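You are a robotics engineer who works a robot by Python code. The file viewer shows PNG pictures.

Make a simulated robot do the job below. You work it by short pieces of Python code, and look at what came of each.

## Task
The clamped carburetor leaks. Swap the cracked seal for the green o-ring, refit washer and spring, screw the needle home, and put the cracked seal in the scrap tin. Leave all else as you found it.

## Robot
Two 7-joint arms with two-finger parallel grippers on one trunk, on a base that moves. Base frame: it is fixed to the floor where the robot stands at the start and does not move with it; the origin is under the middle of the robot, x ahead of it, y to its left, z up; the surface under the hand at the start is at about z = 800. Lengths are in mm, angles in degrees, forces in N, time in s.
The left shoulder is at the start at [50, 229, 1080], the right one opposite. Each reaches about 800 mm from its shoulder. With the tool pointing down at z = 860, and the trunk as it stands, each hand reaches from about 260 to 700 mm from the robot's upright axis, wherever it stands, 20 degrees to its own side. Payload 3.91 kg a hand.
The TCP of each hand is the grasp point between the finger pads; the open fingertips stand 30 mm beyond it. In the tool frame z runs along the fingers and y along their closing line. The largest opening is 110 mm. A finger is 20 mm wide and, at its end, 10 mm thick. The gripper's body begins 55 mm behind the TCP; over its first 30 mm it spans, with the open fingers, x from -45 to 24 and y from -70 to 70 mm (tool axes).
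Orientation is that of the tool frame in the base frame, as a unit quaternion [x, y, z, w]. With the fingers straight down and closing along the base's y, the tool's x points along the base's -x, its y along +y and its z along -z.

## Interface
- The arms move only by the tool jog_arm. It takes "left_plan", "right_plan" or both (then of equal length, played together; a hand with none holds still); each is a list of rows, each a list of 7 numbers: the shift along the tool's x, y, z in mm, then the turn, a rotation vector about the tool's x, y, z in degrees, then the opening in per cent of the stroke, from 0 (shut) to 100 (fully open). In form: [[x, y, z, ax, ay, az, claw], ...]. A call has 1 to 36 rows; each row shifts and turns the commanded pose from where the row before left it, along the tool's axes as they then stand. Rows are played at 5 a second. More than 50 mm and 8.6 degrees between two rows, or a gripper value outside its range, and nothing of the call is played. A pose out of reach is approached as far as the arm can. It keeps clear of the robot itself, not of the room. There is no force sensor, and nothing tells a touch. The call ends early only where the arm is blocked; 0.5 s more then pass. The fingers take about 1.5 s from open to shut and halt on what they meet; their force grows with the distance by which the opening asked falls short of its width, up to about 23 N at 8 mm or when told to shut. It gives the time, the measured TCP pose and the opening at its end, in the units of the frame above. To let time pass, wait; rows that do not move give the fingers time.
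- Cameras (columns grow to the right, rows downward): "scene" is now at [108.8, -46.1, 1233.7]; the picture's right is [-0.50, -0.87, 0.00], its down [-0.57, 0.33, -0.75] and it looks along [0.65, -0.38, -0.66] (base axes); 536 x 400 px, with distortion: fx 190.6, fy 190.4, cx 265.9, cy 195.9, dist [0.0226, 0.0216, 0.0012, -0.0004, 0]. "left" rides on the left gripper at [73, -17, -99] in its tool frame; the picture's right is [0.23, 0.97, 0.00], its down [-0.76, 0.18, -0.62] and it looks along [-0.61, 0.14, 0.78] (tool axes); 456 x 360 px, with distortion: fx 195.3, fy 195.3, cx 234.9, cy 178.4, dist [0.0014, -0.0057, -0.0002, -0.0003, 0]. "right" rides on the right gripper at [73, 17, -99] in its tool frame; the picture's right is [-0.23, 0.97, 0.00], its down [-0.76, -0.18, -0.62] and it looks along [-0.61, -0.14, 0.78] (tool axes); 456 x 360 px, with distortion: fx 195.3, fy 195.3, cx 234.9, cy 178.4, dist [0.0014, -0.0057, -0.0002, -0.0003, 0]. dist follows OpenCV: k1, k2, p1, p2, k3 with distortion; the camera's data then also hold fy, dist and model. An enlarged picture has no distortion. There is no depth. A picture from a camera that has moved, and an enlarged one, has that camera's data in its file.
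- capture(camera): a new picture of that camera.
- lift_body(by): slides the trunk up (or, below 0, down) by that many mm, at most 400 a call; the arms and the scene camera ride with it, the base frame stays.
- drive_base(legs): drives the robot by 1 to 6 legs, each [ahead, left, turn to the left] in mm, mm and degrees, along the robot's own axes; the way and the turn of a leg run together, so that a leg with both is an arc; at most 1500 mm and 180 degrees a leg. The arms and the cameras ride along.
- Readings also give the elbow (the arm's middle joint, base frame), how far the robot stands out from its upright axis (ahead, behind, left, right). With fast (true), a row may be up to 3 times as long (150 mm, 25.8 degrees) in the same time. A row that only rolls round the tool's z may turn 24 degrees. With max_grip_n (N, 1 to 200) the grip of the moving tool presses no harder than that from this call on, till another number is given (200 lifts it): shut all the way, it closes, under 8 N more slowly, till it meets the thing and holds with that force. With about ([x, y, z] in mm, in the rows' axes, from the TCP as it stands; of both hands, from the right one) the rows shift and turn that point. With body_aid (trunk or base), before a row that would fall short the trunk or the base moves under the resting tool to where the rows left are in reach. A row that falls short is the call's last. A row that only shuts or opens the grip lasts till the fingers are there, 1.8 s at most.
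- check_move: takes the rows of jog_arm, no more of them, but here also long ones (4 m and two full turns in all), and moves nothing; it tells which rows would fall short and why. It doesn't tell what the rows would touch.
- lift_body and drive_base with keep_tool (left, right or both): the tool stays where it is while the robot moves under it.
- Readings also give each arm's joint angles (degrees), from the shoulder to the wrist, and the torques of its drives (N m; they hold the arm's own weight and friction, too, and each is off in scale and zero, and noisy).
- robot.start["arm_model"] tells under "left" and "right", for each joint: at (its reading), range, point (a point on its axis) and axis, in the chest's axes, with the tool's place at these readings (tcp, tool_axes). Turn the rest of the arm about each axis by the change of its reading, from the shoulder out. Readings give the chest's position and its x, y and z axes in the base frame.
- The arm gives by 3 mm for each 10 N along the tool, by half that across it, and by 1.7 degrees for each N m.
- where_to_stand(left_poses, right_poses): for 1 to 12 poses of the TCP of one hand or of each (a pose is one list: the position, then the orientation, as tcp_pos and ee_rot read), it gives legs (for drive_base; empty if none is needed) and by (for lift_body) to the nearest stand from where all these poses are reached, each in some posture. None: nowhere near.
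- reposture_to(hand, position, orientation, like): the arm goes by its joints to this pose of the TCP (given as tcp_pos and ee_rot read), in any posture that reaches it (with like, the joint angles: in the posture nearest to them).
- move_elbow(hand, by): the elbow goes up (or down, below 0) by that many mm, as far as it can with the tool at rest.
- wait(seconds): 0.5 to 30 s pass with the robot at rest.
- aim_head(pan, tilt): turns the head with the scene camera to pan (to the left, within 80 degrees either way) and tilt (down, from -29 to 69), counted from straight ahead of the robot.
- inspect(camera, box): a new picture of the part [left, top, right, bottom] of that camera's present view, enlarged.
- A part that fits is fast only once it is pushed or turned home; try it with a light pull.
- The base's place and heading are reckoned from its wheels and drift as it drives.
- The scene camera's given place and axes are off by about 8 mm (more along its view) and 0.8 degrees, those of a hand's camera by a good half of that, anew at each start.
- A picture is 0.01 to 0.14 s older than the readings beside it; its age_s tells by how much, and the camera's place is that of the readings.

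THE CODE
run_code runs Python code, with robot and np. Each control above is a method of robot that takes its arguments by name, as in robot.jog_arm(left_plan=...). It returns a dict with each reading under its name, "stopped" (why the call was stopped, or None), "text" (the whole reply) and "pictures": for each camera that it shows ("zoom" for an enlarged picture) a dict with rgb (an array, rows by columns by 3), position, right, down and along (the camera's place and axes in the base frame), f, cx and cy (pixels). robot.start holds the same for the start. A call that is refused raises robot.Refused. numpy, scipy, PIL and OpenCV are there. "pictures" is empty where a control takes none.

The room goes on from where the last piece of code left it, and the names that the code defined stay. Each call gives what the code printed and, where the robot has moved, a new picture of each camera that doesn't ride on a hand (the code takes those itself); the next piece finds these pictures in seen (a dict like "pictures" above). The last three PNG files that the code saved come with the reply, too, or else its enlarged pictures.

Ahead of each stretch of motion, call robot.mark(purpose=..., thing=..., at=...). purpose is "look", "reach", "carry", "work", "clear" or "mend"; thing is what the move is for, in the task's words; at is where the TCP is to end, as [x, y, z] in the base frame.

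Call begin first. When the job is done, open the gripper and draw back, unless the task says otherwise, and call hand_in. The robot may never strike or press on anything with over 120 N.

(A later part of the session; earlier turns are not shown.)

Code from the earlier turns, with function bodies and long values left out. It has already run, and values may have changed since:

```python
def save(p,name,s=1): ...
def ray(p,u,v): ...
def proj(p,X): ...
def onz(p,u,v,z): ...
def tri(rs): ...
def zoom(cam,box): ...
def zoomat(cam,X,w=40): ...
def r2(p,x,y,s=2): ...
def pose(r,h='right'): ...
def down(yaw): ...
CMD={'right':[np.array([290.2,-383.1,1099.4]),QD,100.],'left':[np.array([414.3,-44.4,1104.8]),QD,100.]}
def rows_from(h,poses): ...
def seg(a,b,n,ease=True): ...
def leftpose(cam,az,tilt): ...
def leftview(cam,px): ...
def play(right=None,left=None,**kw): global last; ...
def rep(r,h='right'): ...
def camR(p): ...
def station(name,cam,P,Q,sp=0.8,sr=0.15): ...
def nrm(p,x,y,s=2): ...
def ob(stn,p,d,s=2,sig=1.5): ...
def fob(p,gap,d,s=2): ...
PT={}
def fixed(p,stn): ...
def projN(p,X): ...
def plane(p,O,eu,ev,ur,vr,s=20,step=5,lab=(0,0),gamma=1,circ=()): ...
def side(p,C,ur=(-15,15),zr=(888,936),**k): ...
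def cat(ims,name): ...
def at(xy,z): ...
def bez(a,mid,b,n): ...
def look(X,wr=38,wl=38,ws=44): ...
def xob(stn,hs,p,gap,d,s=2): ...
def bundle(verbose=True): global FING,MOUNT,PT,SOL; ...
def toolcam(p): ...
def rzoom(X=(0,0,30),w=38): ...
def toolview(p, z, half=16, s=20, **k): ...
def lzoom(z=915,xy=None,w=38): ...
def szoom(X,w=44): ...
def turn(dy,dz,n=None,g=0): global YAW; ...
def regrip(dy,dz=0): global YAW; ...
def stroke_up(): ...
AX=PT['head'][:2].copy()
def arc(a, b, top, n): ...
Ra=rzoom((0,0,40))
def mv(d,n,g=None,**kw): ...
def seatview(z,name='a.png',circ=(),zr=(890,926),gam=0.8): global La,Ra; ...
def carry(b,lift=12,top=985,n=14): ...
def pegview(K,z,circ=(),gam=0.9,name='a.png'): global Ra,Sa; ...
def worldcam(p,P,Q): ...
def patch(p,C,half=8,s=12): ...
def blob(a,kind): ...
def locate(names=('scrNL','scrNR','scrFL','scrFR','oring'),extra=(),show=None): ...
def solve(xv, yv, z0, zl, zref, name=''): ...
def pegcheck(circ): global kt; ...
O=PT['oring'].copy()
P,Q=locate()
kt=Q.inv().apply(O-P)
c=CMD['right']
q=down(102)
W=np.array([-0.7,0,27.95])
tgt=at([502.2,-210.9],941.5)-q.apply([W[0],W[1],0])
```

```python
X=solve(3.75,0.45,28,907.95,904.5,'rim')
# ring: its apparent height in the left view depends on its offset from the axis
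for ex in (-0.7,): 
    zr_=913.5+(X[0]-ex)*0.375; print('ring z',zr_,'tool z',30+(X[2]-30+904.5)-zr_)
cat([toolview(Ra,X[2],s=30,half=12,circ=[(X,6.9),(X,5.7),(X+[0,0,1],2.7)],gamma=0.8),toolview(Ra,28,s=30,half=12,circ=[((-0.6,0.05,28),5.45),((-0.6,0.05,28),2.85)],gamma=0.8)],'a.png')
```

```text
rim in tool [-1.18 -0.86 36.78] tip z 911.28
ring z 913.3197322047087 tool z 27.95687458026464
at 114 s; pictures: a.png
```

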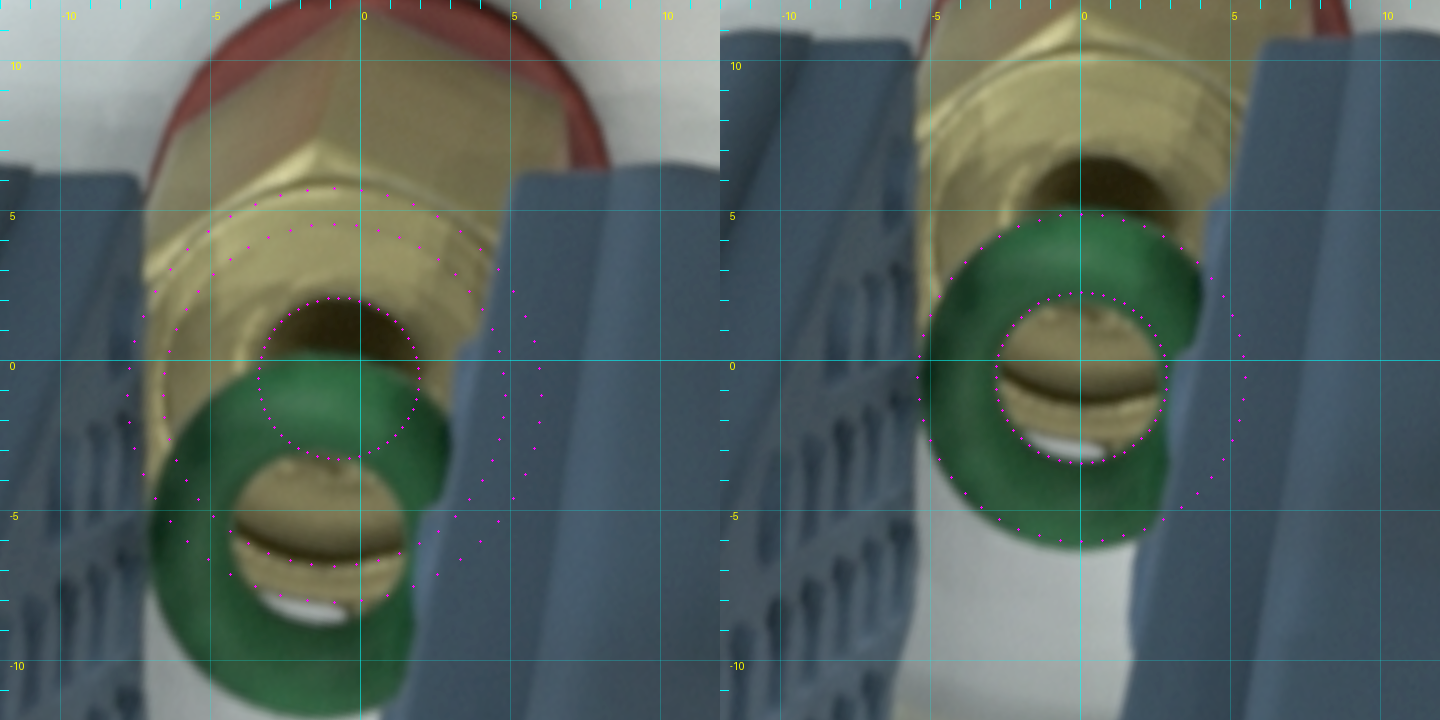

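```python
r=mv([-0.4,-0.5,4.6],4)
seatview(28,zr=(890,921))
```

```text
right t 115.1 stopped None P [ 503.1 -210.7  936.1] err [ 0.35  0.39 -0.8 ] rot err [ 0.16  0.02 -0.07] gap 10.2 
  j [-55.3, 146.8, 46.7, 91.2, 120.1, -69.7, -60.5] tq [14.01, 1.71, 4.96, -3.17, -0.01, 0.03, -0.08] chest [0.3, -1.1, 1081.0]
at 115 s; pictures: scene, a.png
```

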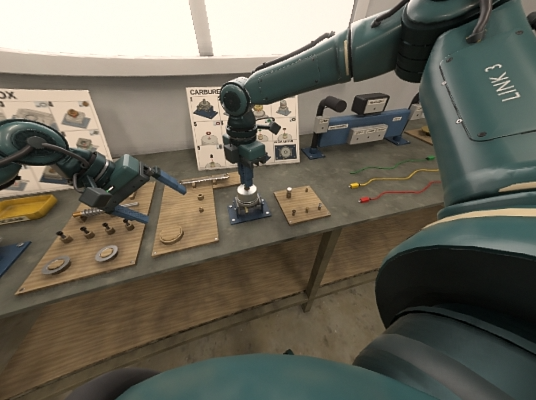

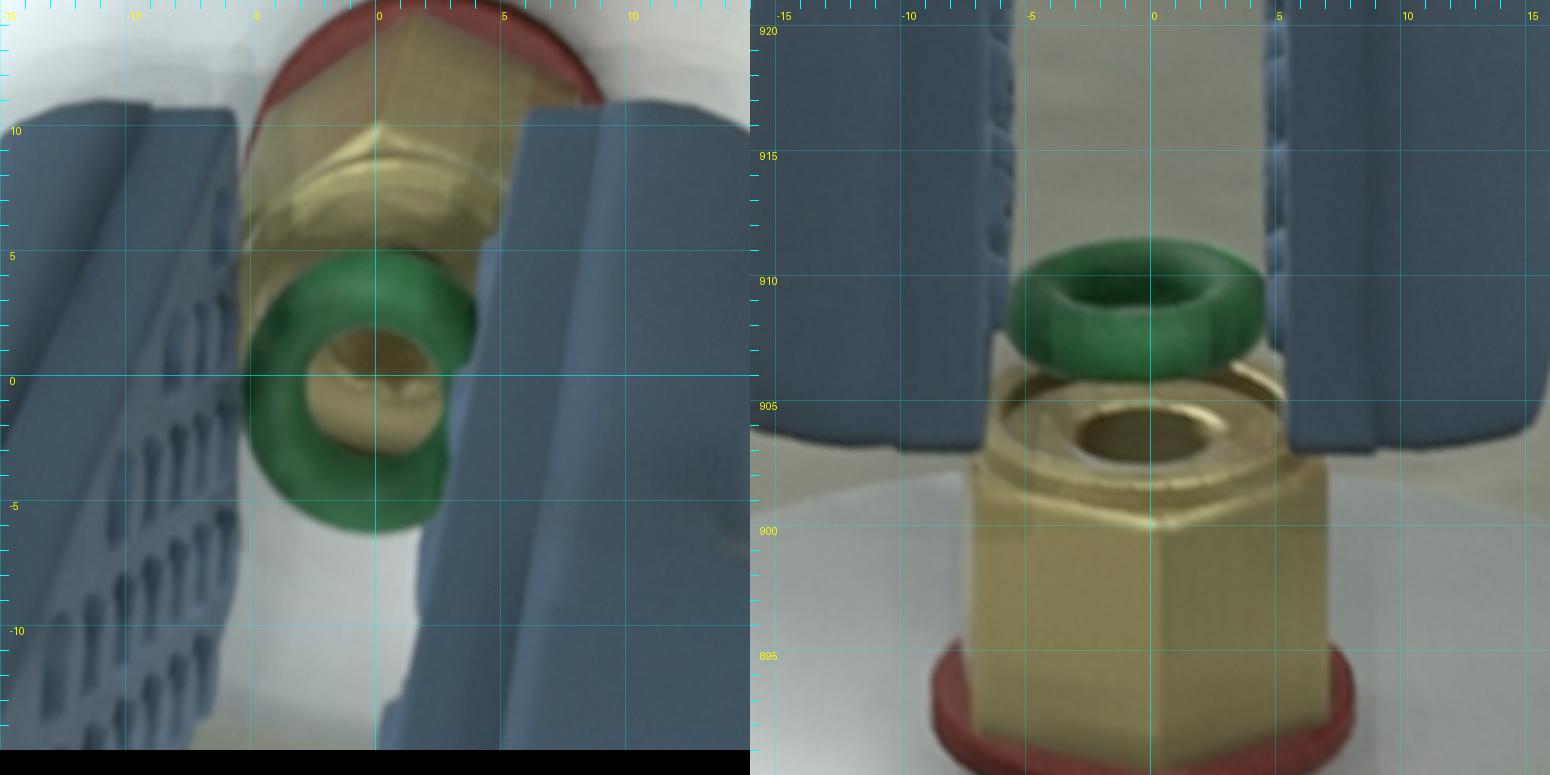

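```python
solve(1.85,0.65,28,902.85,904.5,'rim')
r=mv([0,0.15,2.3],3)
seatview(28,zr=(890,921))
```

```text
rim in tool [-0.52  0.05 32.11] tip z 906.61
right t 115.8 stopped None P [ 503.  -211.4  936.6] err [ 0.4  -0.28  2.  ] rot err [ 0.16  0.02 -0.07] gap 10.2 
  j [-55.4, 146.8, 46.7, 91.2, 120.0, -69.6, -60.5] tq [14.02, 1.3, 5.05, -2.61, 0.01, 0.01, -0.09] chest [0.3, -1.1, 1081.0]
at 116 s; pictures: scene, a.png
```

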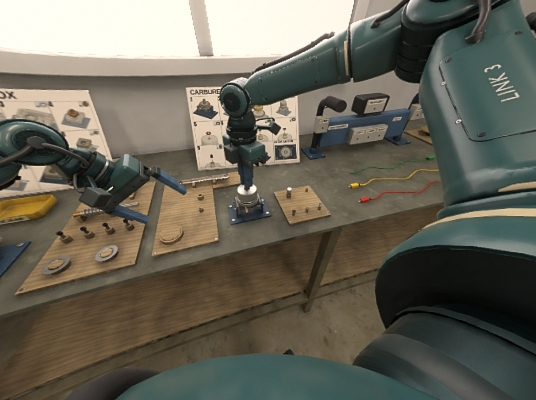

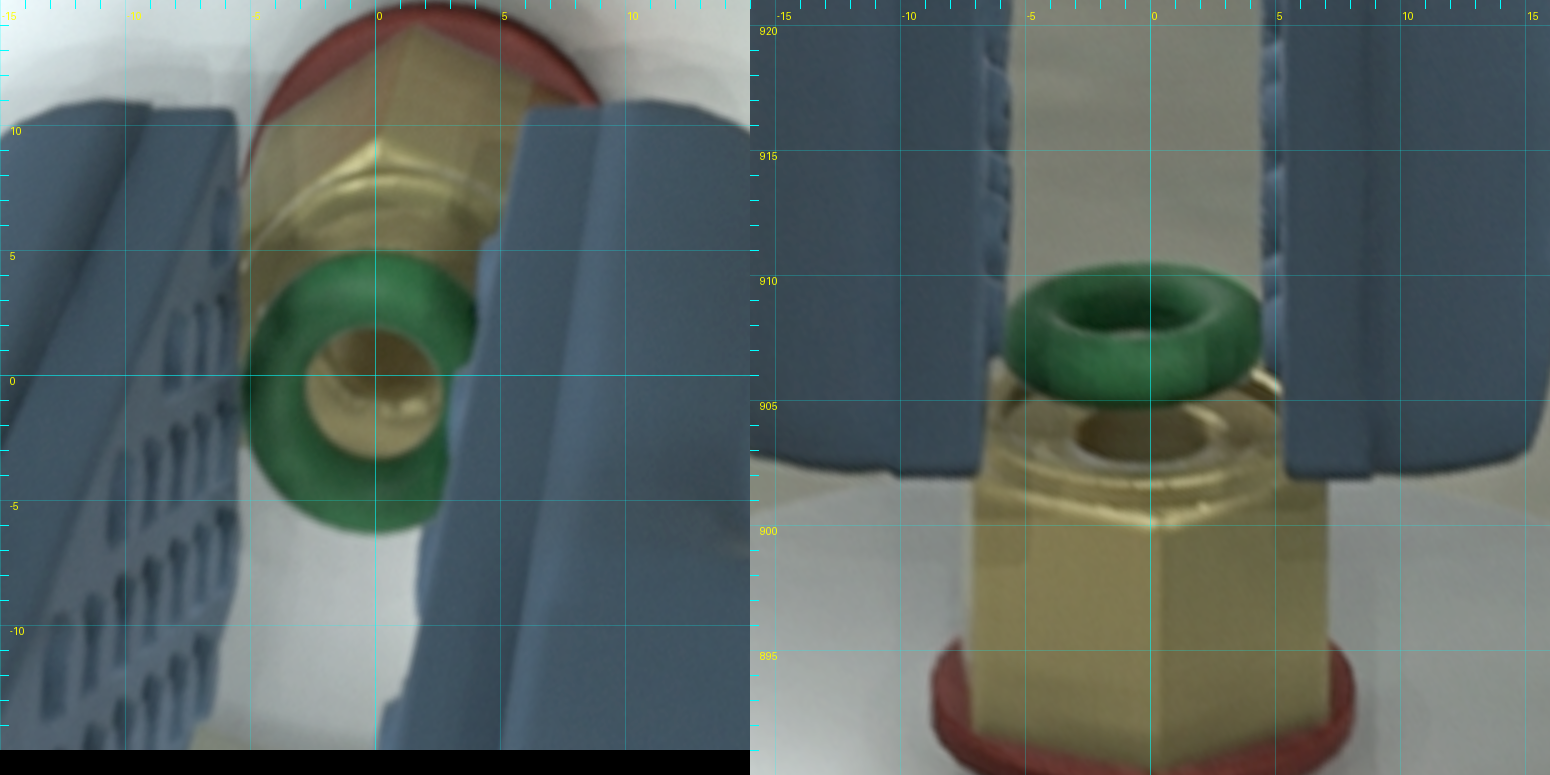

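```python
r=mv([0,0.3,0.8],2)
seatview(28,zr=(890,921))
```

```text
right t 116.3 stopped None P [ 502.9 -210.6  934.1] err [0.59 0.58 0.3 ] rot err [ 0.16  0.02 -0.07] gap 10.2 
  j [-55.4, 146.8, 46.6, 91.4, 119.9, -69.4, -60.3] tq [14.02, 0.92, 4.91, -3.06, 0.05, 0.05, -0.08] chest [0.2, -1.1, 1081.0]
at 116 s; pictures: scene, a.png
```

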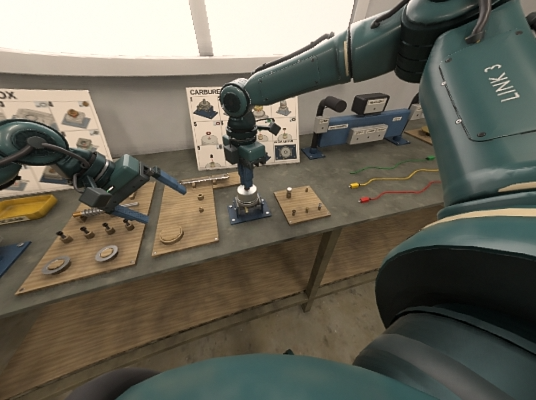

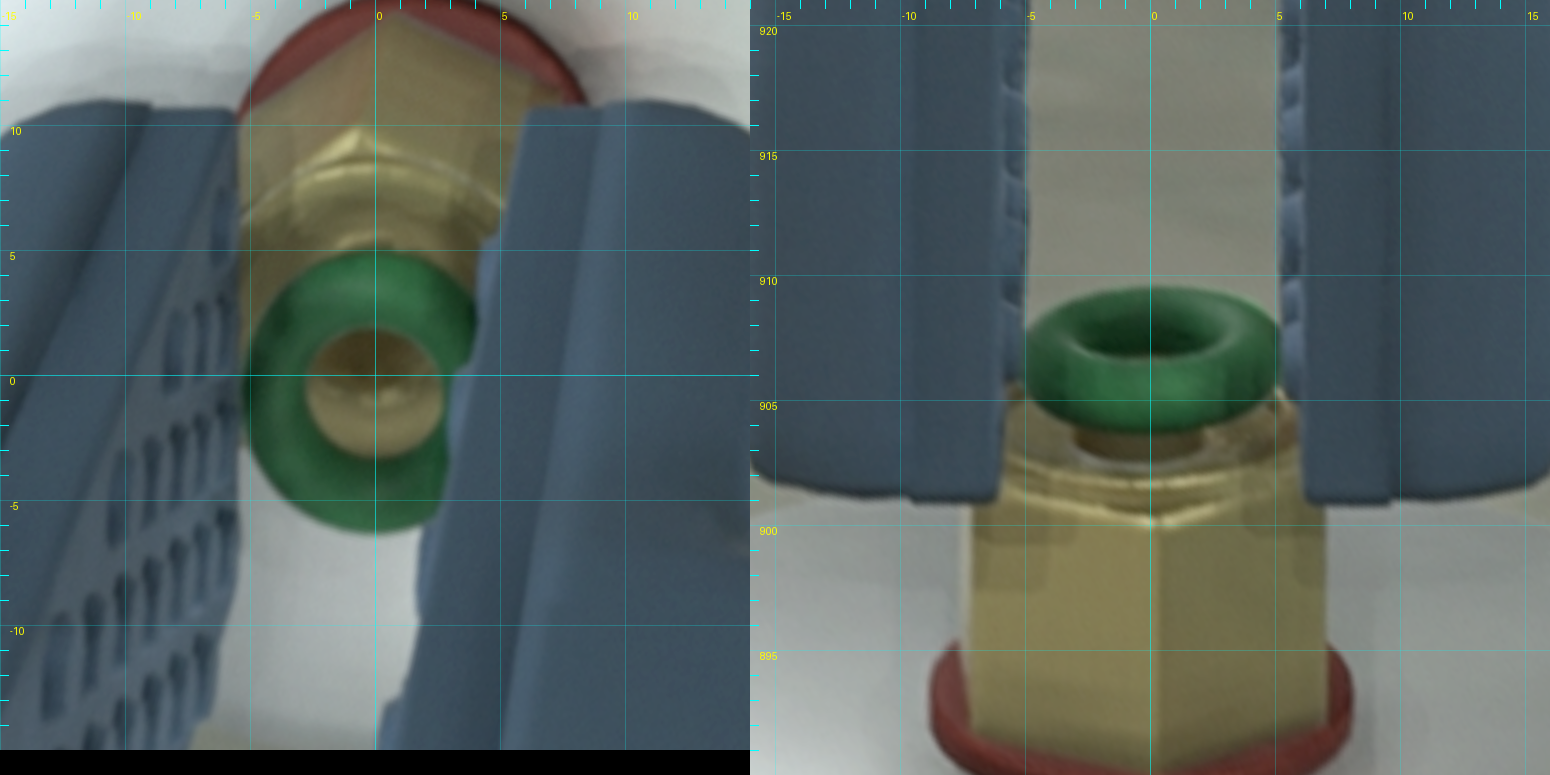

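```python
solve(1.55,-0.1,28,900.8,904.5,'rim')
r=mv([0.55,0,0],2)
seatview(28,zr=(890,921))
```

```text
rim in tool [ 0.16 -0.47 30.41] tip z 904.91
right t 117.0 stopped None P [ 502.2 -212.1  934.7] err [-0.23 -0.38  0.9 ] rot err [ 0.16  0.02 -0.07] gap 10.2 
  j [-55.5, 146.7, 46.6, 91.2, 120.0, -69.5, -60.6] tq [13.01, 1.56, 4.22, -3.06, -0.15, 0.21, -0.06] chest [0.1, -1.0, 1081.0]
at 117 s; pictures: scene, a.png
```

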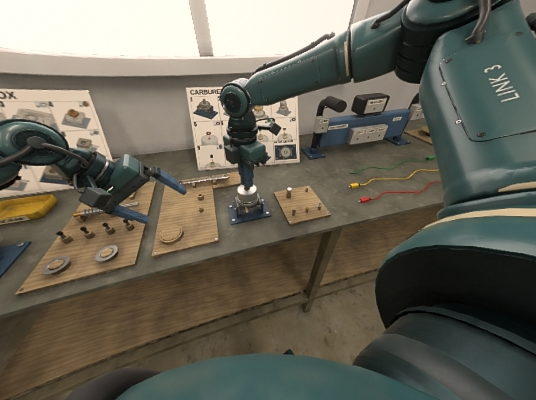

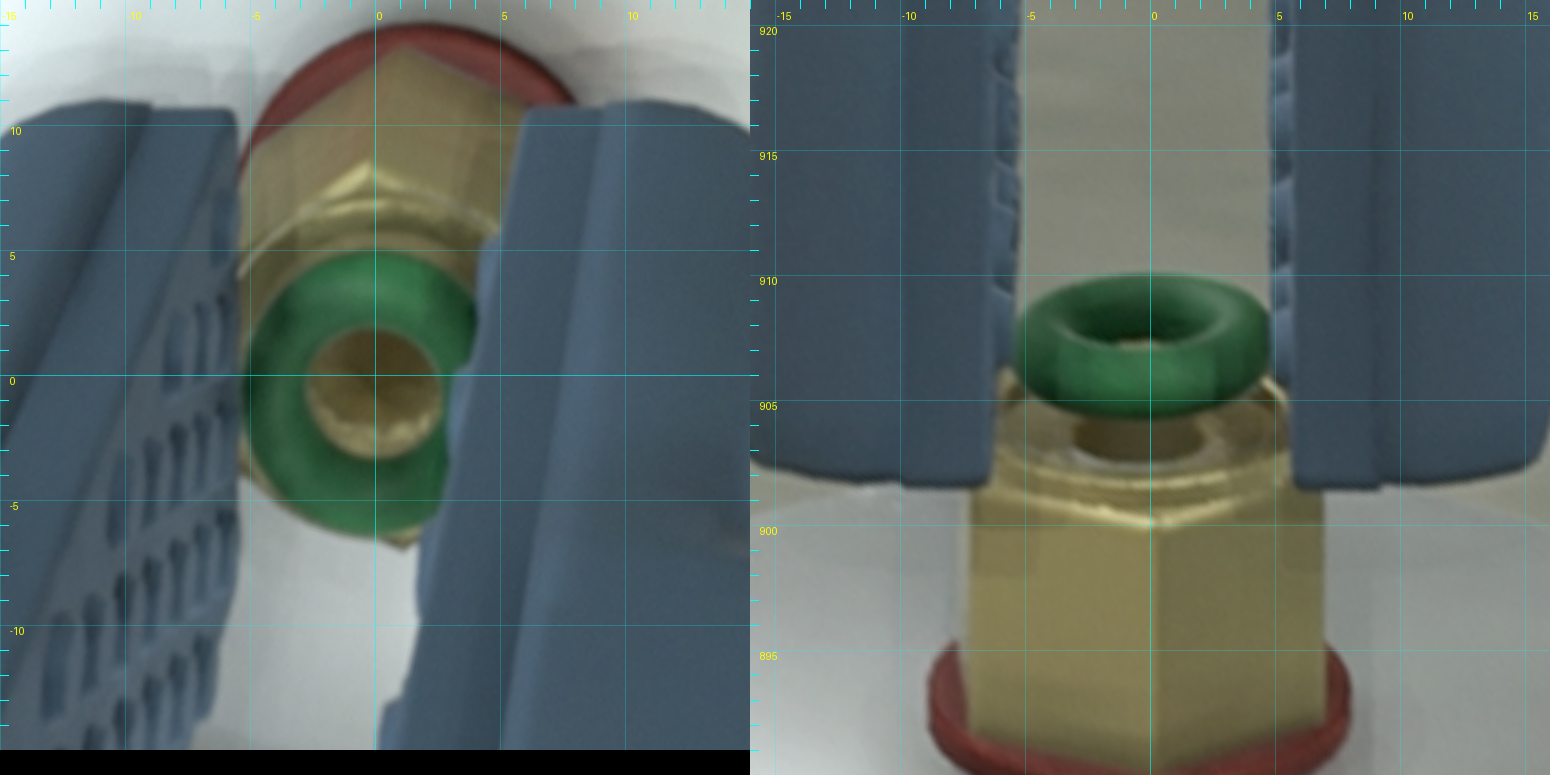

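```python
solve(0.05,0.3,28,901.45,904.5,'rim')
r=mv([-0.25,0,0],2)
seatview(28,zr=(890,921))
```

```text
rim in tool [-1.37 -0.06 30.4 ] tip z 904.9
right t 117.4 stopped None P [ 502.  -212.4  934.7] err [-0.37 -0.92  0.9 ] rot err [ 0.16  0.02 -0.07] gap 10.2 
  j [-55.4, 146.6, 46.6, 91.3, 119.9, -69.5, -60.6] tq [12.65, 1.75, 4.52, -2.91, 0.07, 0.16, -0.06] chest [0.1, -1.0, 1081.0]
at 117 s; pictures: scene, a.png
```

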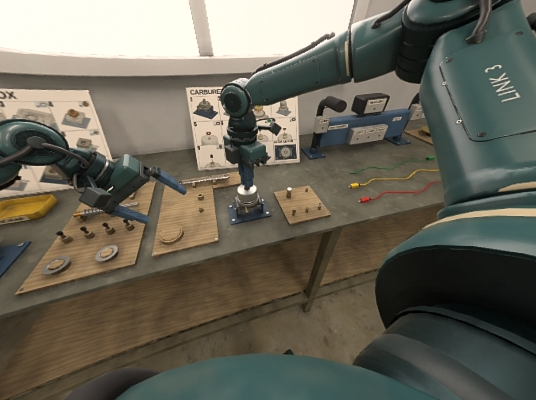

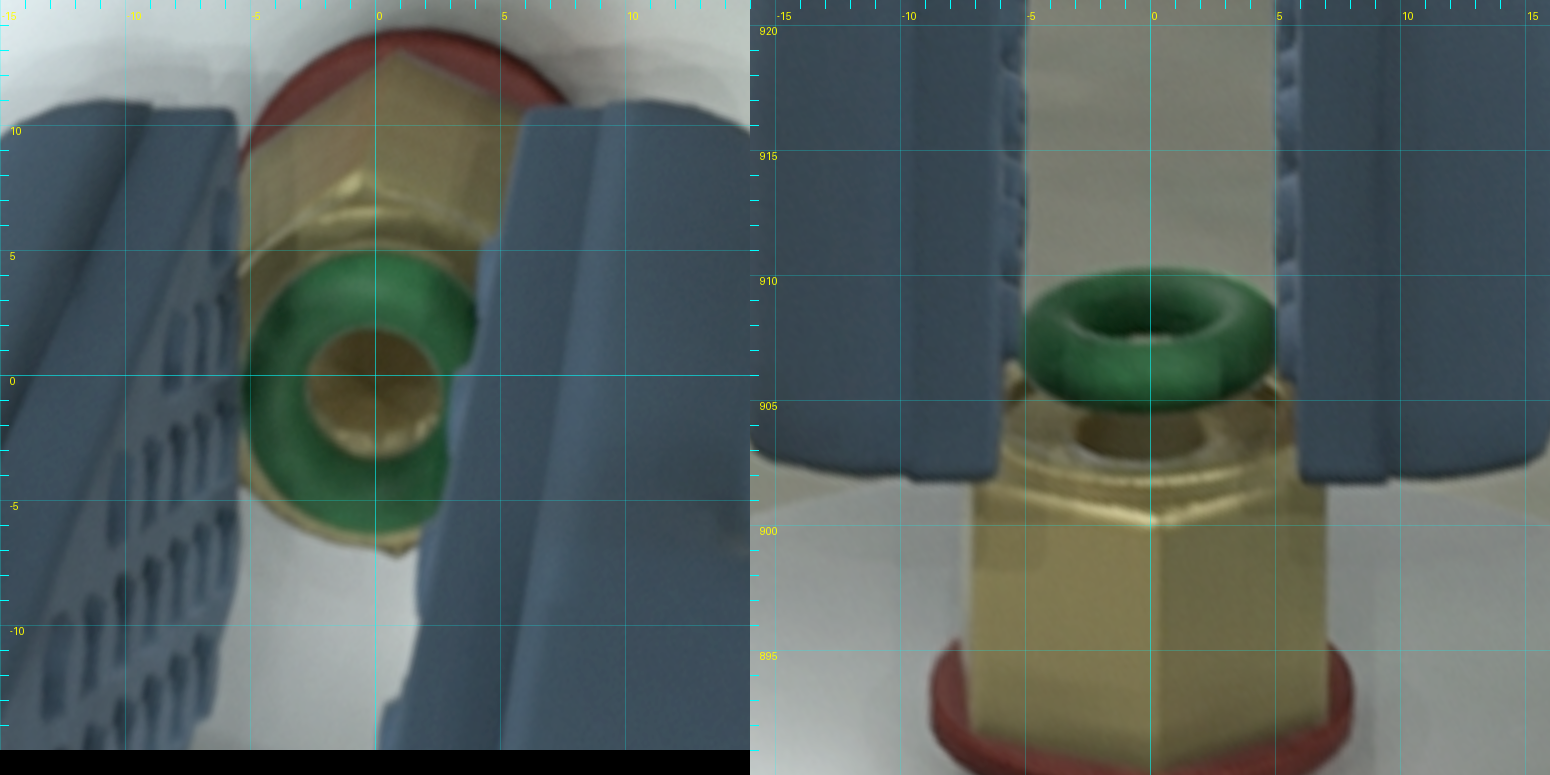

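```python
solve(-0.25,0.1,28,901.6,904.5,'rim')
r=mv([-0.6,0,0],2)
seatview(28,zr=(890,921))
```

```text
rim in tool [-1.68 -0.27 30.41] tip z 904.91
right t 117.9 stopped None P [ 502.1 -212.4  934.7] err [-0.15 -1.51  0.9 ] rot err [ 0.09 -0.07 -0.07] gap 10.2 
  j [-55.4, 146.6, 46.6, 91.3, 119.9, -69.5, -60.5] tq [12.76, 1.86, 4.65, -2.91, 0.02, 0.16, -0.07] chest [0.1, -1.1, 1081.0]
at 118 s; pictures: scene, a.png
```

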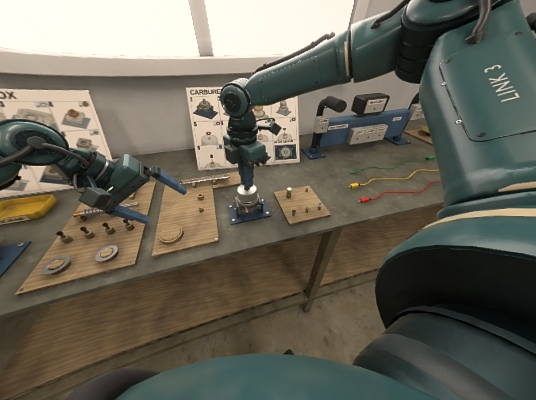

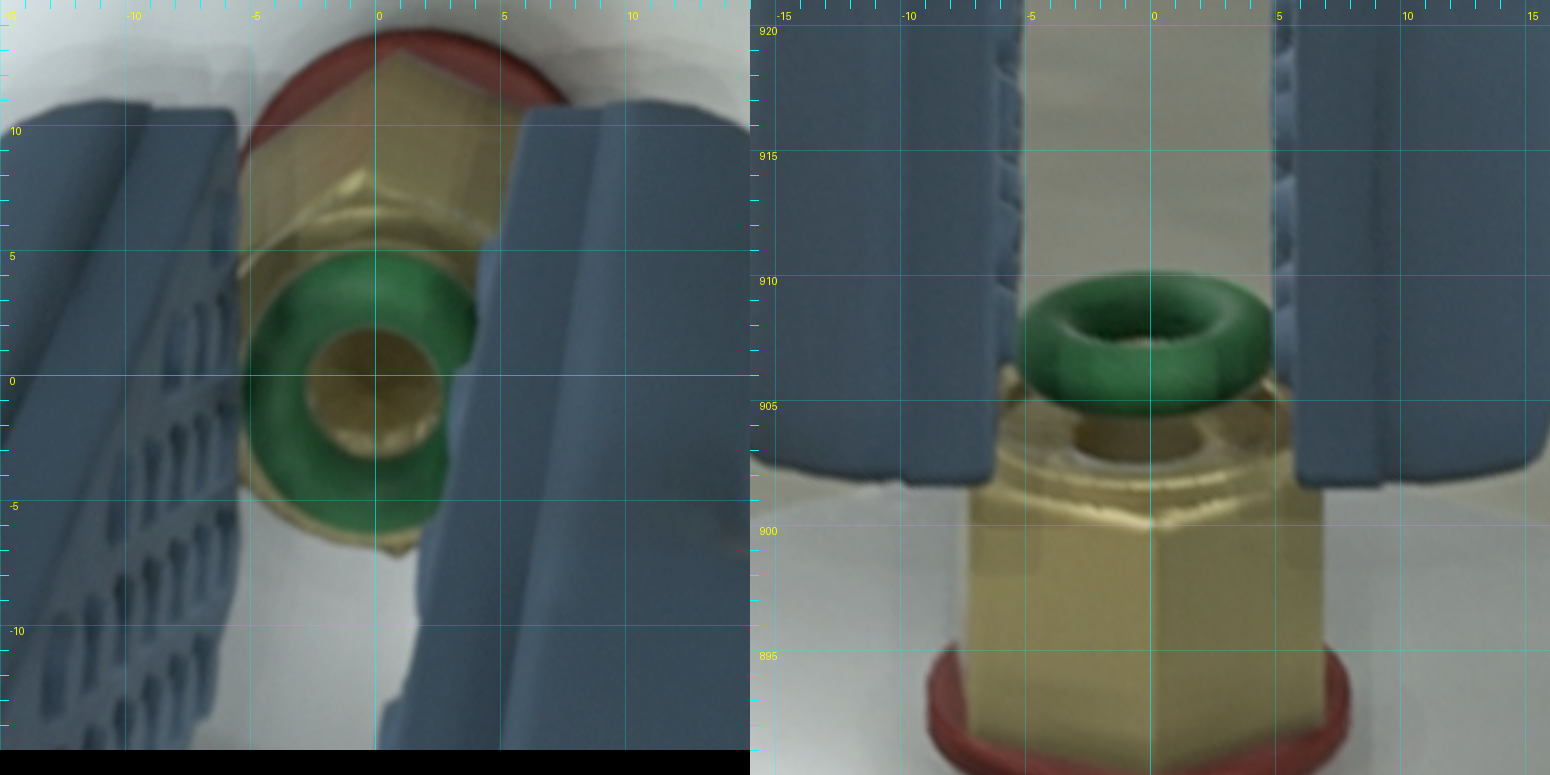

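```python
r=mv([-0.2,0,-0.4],3)
seatview(28,zr=(890,921))
```

```text
right t 118.7 stopped None P [ 502.2 -210.8  934.8] err [-0.01 -0.11  0.6 ] rot err [-0.   -0.   -0.07] gap 10.2 
  j [-55.4, 146.7, 46.6, 91.4, 119.9, -69.5, -60.4] tq [12.54, 1.81, 4.8, -2.43, 0.11, 0.21, -0.03] chest [0.1, -1.1, 1081.0]
at 119 s; pictures: scene, a.png
```

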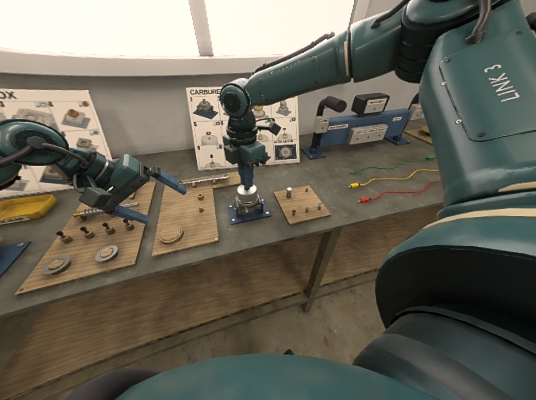

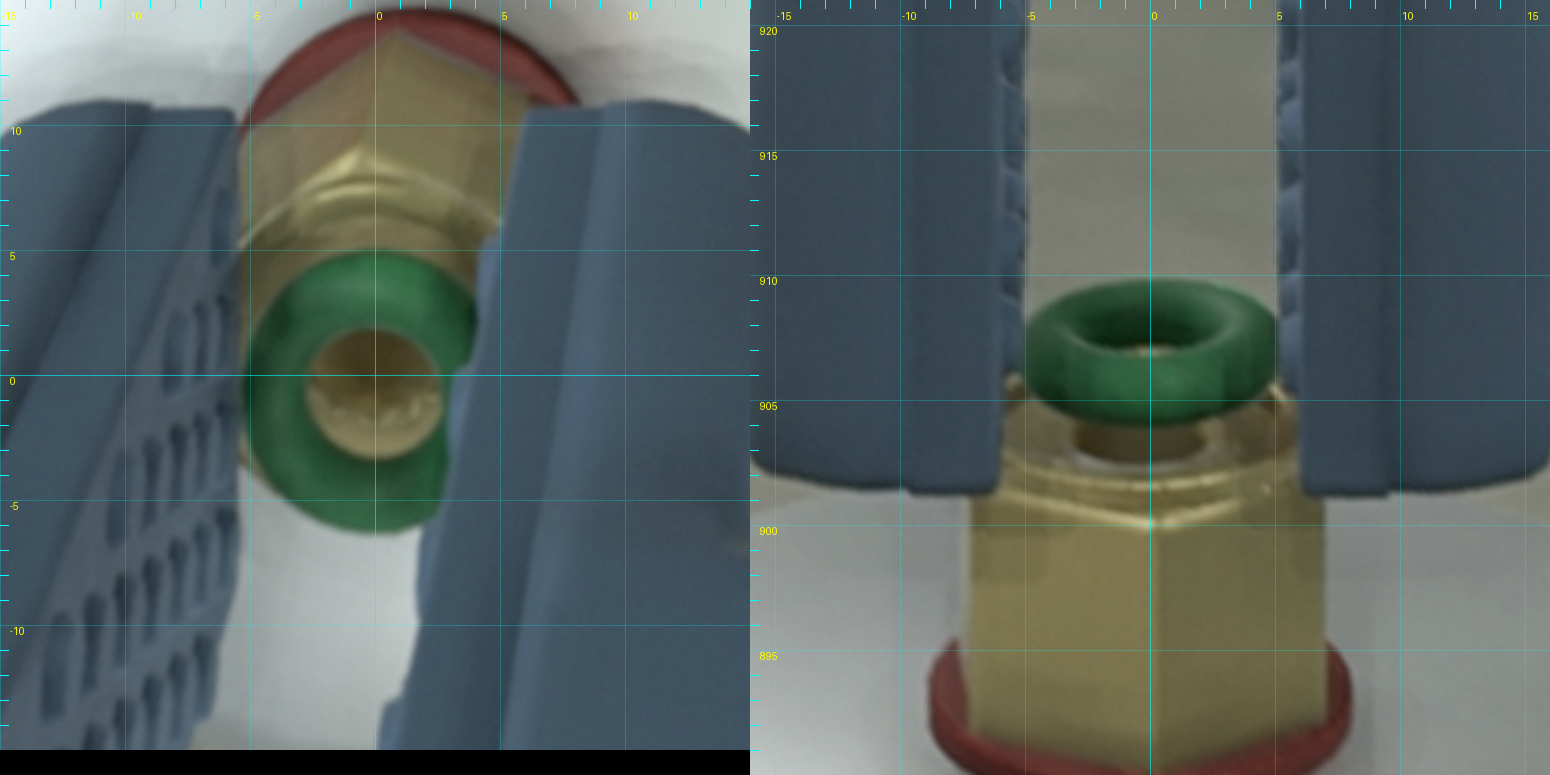

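```python
solve(0.65,-0.05,28,901.2,904.5,'rim')
c=CMD['right']
robot.mark(purpose='clear',thing='green o-ring',at=list(c[0]+[0,0,12]))
r=play(right=[[c[0],c[1],13]])
seatview(30,zr=(890,921))
```

```text
rim in tool [-0.76 -0.42 30.41] tip z 904.91
right t 119.2 stopped None P [ 502.2 -210.7  934.7] err [-0.01 -0.01  0.5 ] rot err [-0.   -0.   -0.07] gap 14.3 
  j [-55.4, 146.7, 46.6, 91.4, 119.8, -69.4, -60.3] tq [12.96, 0.88, 4.7, -2.48, 0.03, 0.1, -0.09] chest [0.1, -1.1, 1081.0]
at 119 s; pictures: scene, a.png
```

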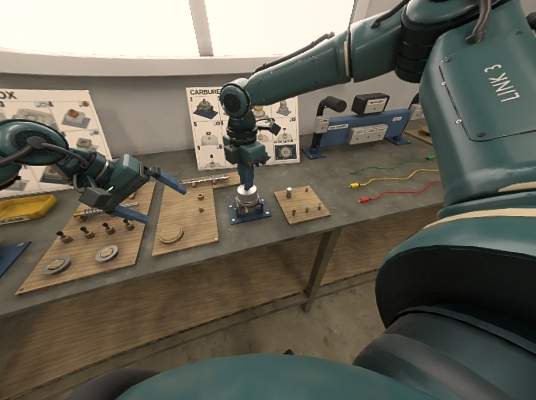

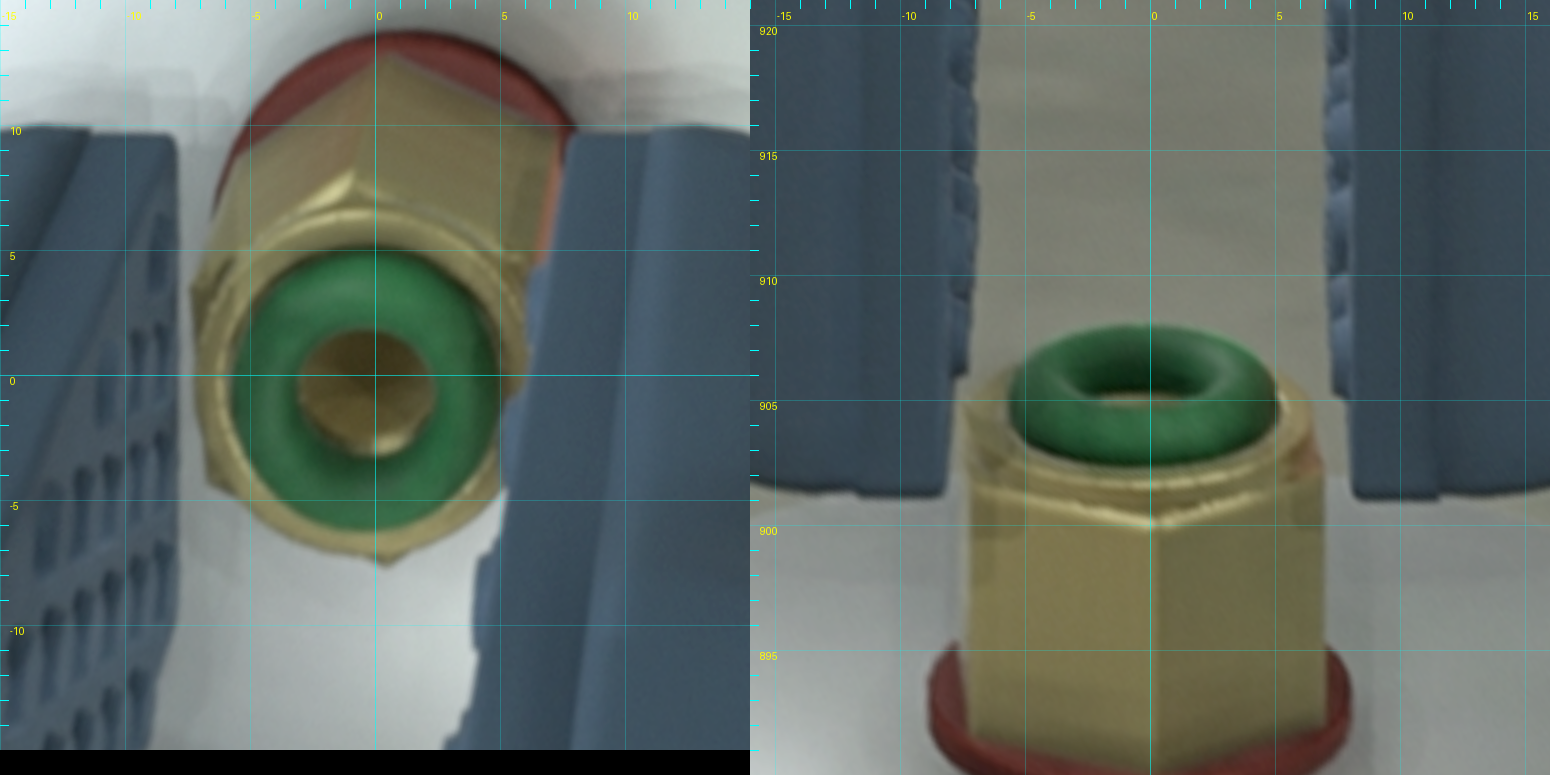

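```python
K=PT['peg2'].copy(); q=down(135); YAW=135
robot.mark(purpose='reach',thing='washer',at=list(at(K,851.2)))
r=play(right=carry([at(K+[1.0,0.3,0],858.5),q,15.5],lift=12,top=975,n=14))
P,Q=locate(); kt=Q.inv().apply(K-P); print('peg in tool',kt)
pegview(K,kt[2]+1.5,circ=[(kt+[0,0,1.5],6)])
```

```text
right t 123.6 stopped None P [ 404.  -359.7  857.4] err [-2.22  0.41 -1.1 ] rot err [ 0.11 -0.04 -0.28] gap 17.8 
  j [-50.5, 113.7, 35.4, 110.9, 98.4, -68.7, -99.0] tq [10.3, 4.21, 5.56, -0.78, -0.06, 0.04, -0.03] chest [0.3, -1.1, 1081.4]
scrNL no (np.float64(13.6), np.float64(10.34))
oring no None
locate ['scrNR', 'scrFL'] dx [-2.45 -0.24 -0.8  -0.05  0.14 -0.18] sd [0.3  0.18 0.26] res [ 0.02  0.14  0.06 -0.12]
peg in tool [ 1.1  -1.06 32.83]
at 124 s; pictures: scene, a.png
```

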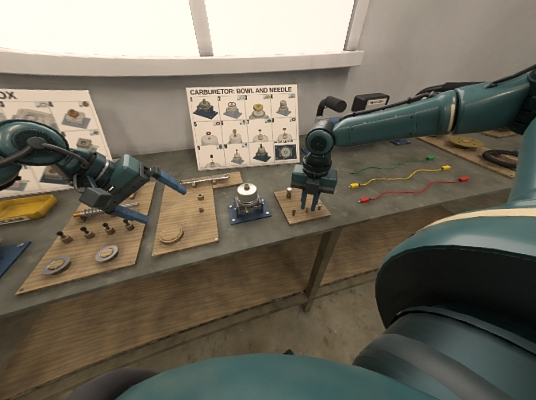

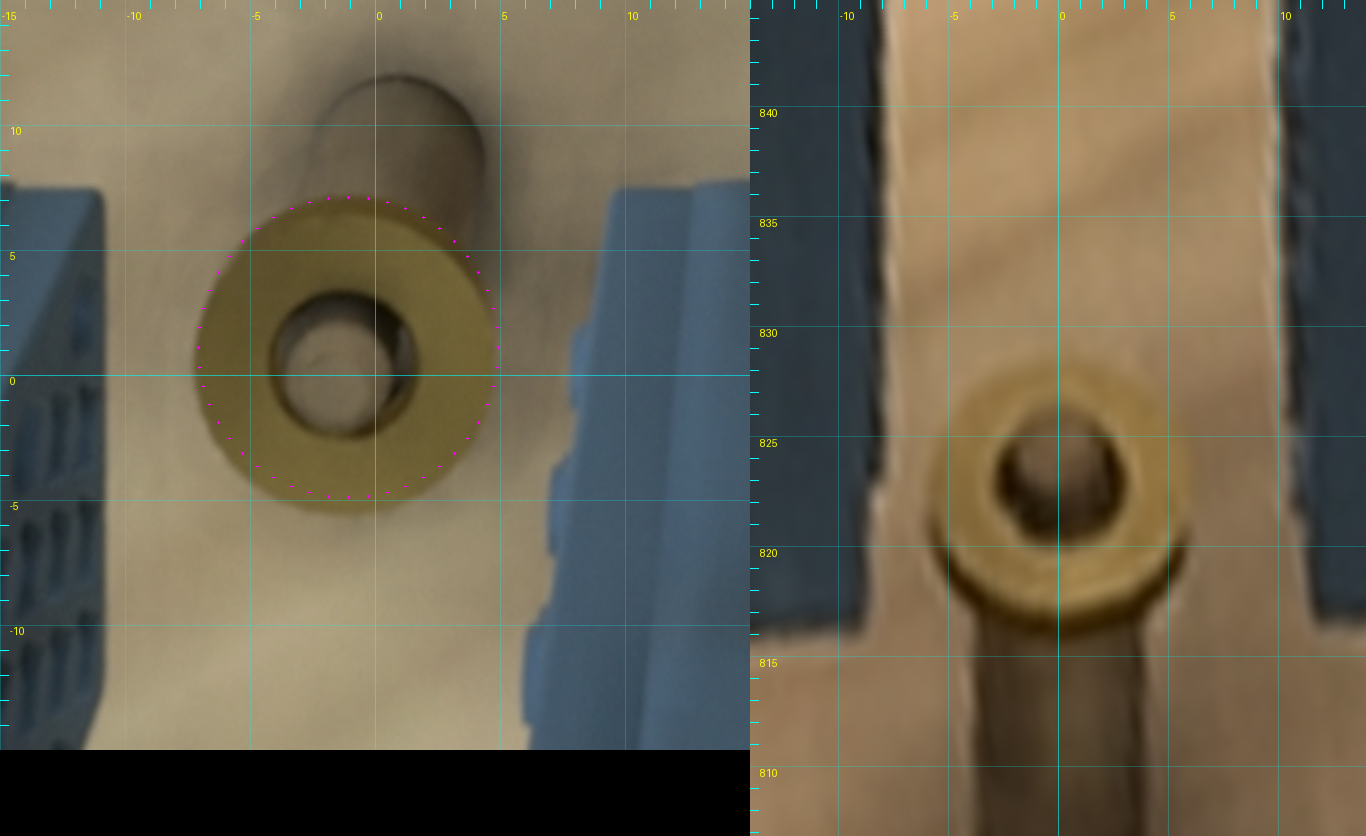

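```python
r=mv([0.7,-0.9,6.5],5)
P,Q=locate(names=('scrNR','scrFL','scrFR')); kt=Q.inv().apply(K-P); print('peg in tool',kt)
pegview(K,kt[2]+0.77,circ=[(kt+[0,0,0.77],6)])
```

```text
right t 125.2 stopped None P [ 407.5 -359.5  850.8] err [ 0.15  0.47 -1.2 ] rot err [-0.   -0.   -0.39] gap 17.3 
  j [-51.7, 114.5, 35.3, 110.3, 98.3, -67.4, -98.9] tq [9.68, 5.29, 5.68, -1.18, 0.03, 0.06, -0.05] chest [0.3, -1.1, 1081.4]
locate ['scrNR', 'scrFL'] dx [-0.88  0.27 -0.31 -0.04  0.1  -0.24] sd [0.29 0.17 0.24] res [-0.01  0.17  0.03 -0.15]
peg in tool [-0.36  1.35 26.83]
at 125 s; pictures: scene, a.png
```

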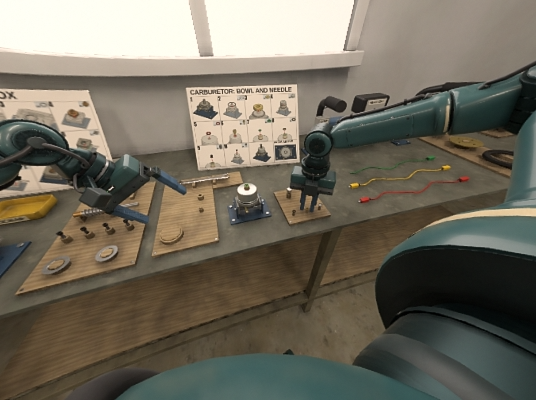

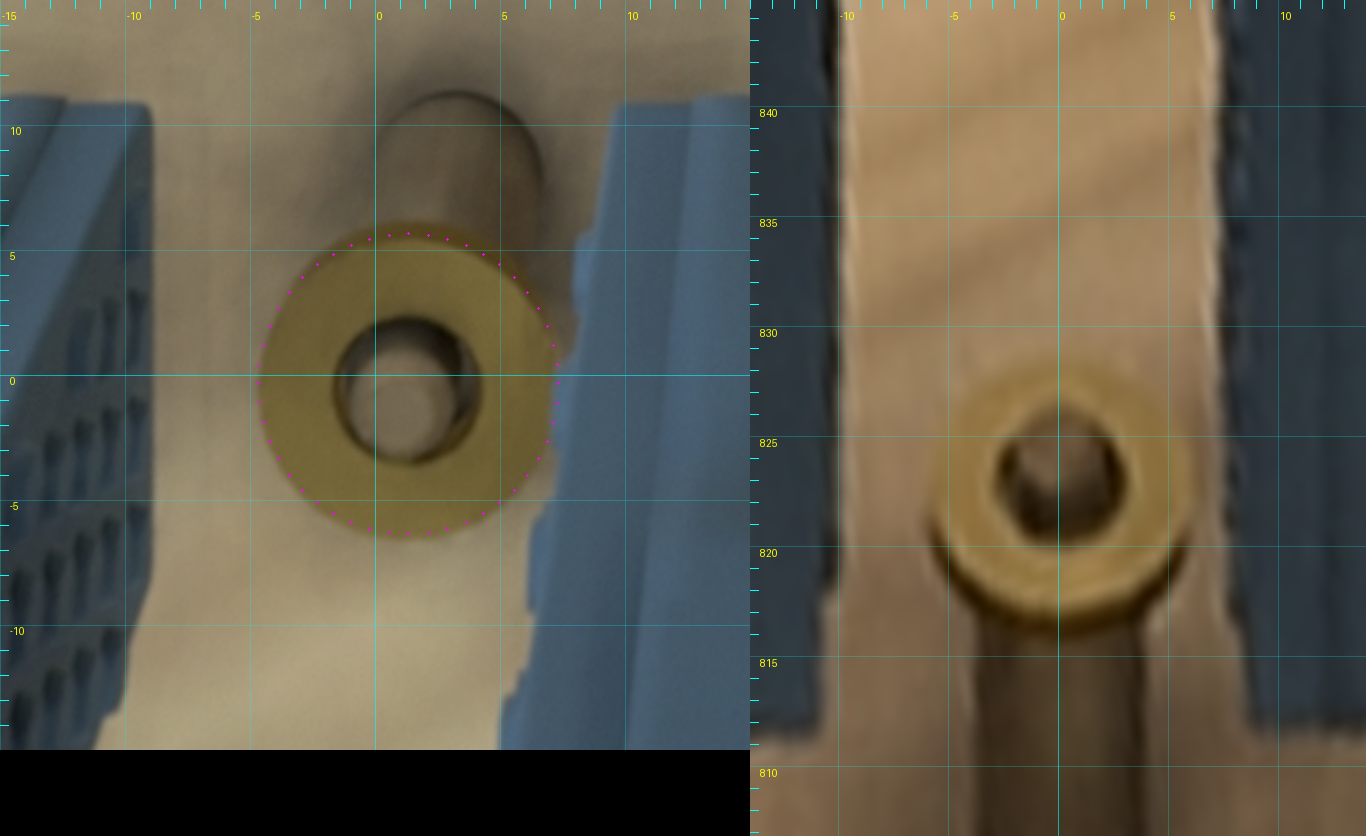

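```python
r=mv([0,0.6,0],2)
P,Q=locate(names=('scrNR','scrFL','scrFR')); kt=Q.inv().apply(K-P); print('peg in tool',kt)
pegview(K,kt[2]+0.77,circ=[(kt+[0,0,0.77],6)])
```

```text
right t 125.7 stopped None P [ 405.7 -360.7  851.9] err [-1.23 -0.3  -0.1 ] rot err [-0.   -0.   -0.39] gap 17.3 
  j [-51.6, 114.3, 35.2, 110.3, 98.2, -67.5, -99.0] tq [10.17, 4.13, 5.55, -0.62, -0.07, -0.01, -0.11] chest [0.3, -1.1, 1081.4]
locate ['scrNR', 'scrFL'] dx [-0.88 -0.16 -0.33 -0.05  0.1  -0.24] sd [0.29 0.16 0.25] res [ 0.    0.16  0.03 -0.15]
peg in tool [-0.67  0.44 26.81]
at 126 s; pictures: scene, a.png
```

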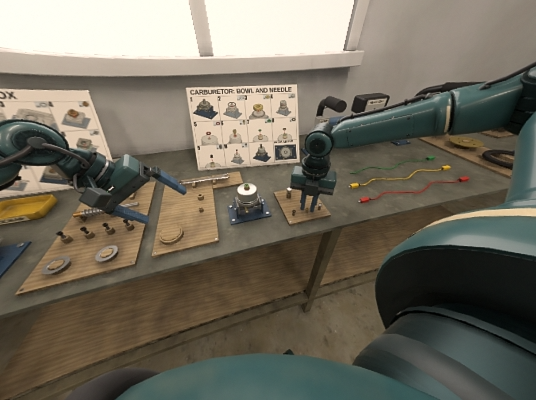

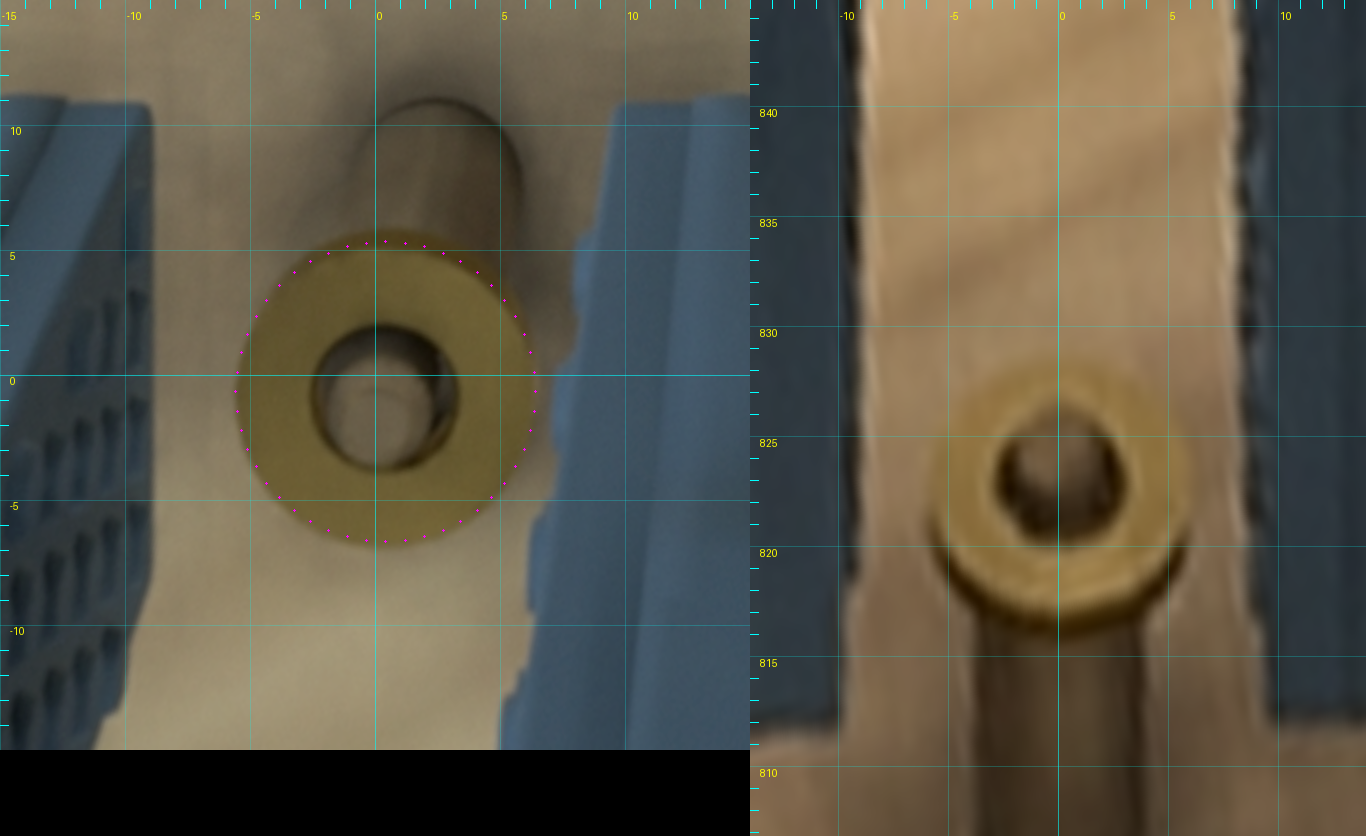

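```python
c=CMD['right']
r=play(right=[[c[0],c[1],0]],max_grip_n=6)
pegview(K,27.6,circ=[((-0.85,0,27.6),6)],name='b.png')
robot.mark(purpose='carry',thing='washer',at=list(at(AX,935.3)))
r=mv([0,0,-10],4)
pegview(K,27.6,circ=[((-0.85,0,27.6),6)])
```

```text
right t 126.7 stopped None P [ 405.7 -360.8  851.9] err [-1.23 -0.4  -0.1 ] rot err [-0.   -0.   -0.39] gap 11.3 
  j [-51.6, 114.3, 35.2, 110.3, 98.2, -67.5, -99.0] tq [9.6, 4.52, 5.36, -1.06, 0.01, 0.05, -0.08] chest [0.3, -1.1, 1081.4]
right t 127.8 stopped None P [ 407.8 -360.8  862.3] err [ 0.87 -0.4   0.3 ] rot err [-0.04 -0.11 -0.39] gap 11.3 
  j [-50.2, 114.3, 35.7, 110.1, 99.3, -69.0, -99.5] tq [9.64, 5.49, 5.91, -1.78, 0.03, 0.02, -0.1] chest [0.3, -1.1, 1081.4]
at 128 s; pictures: scene, b.png, a.png
```

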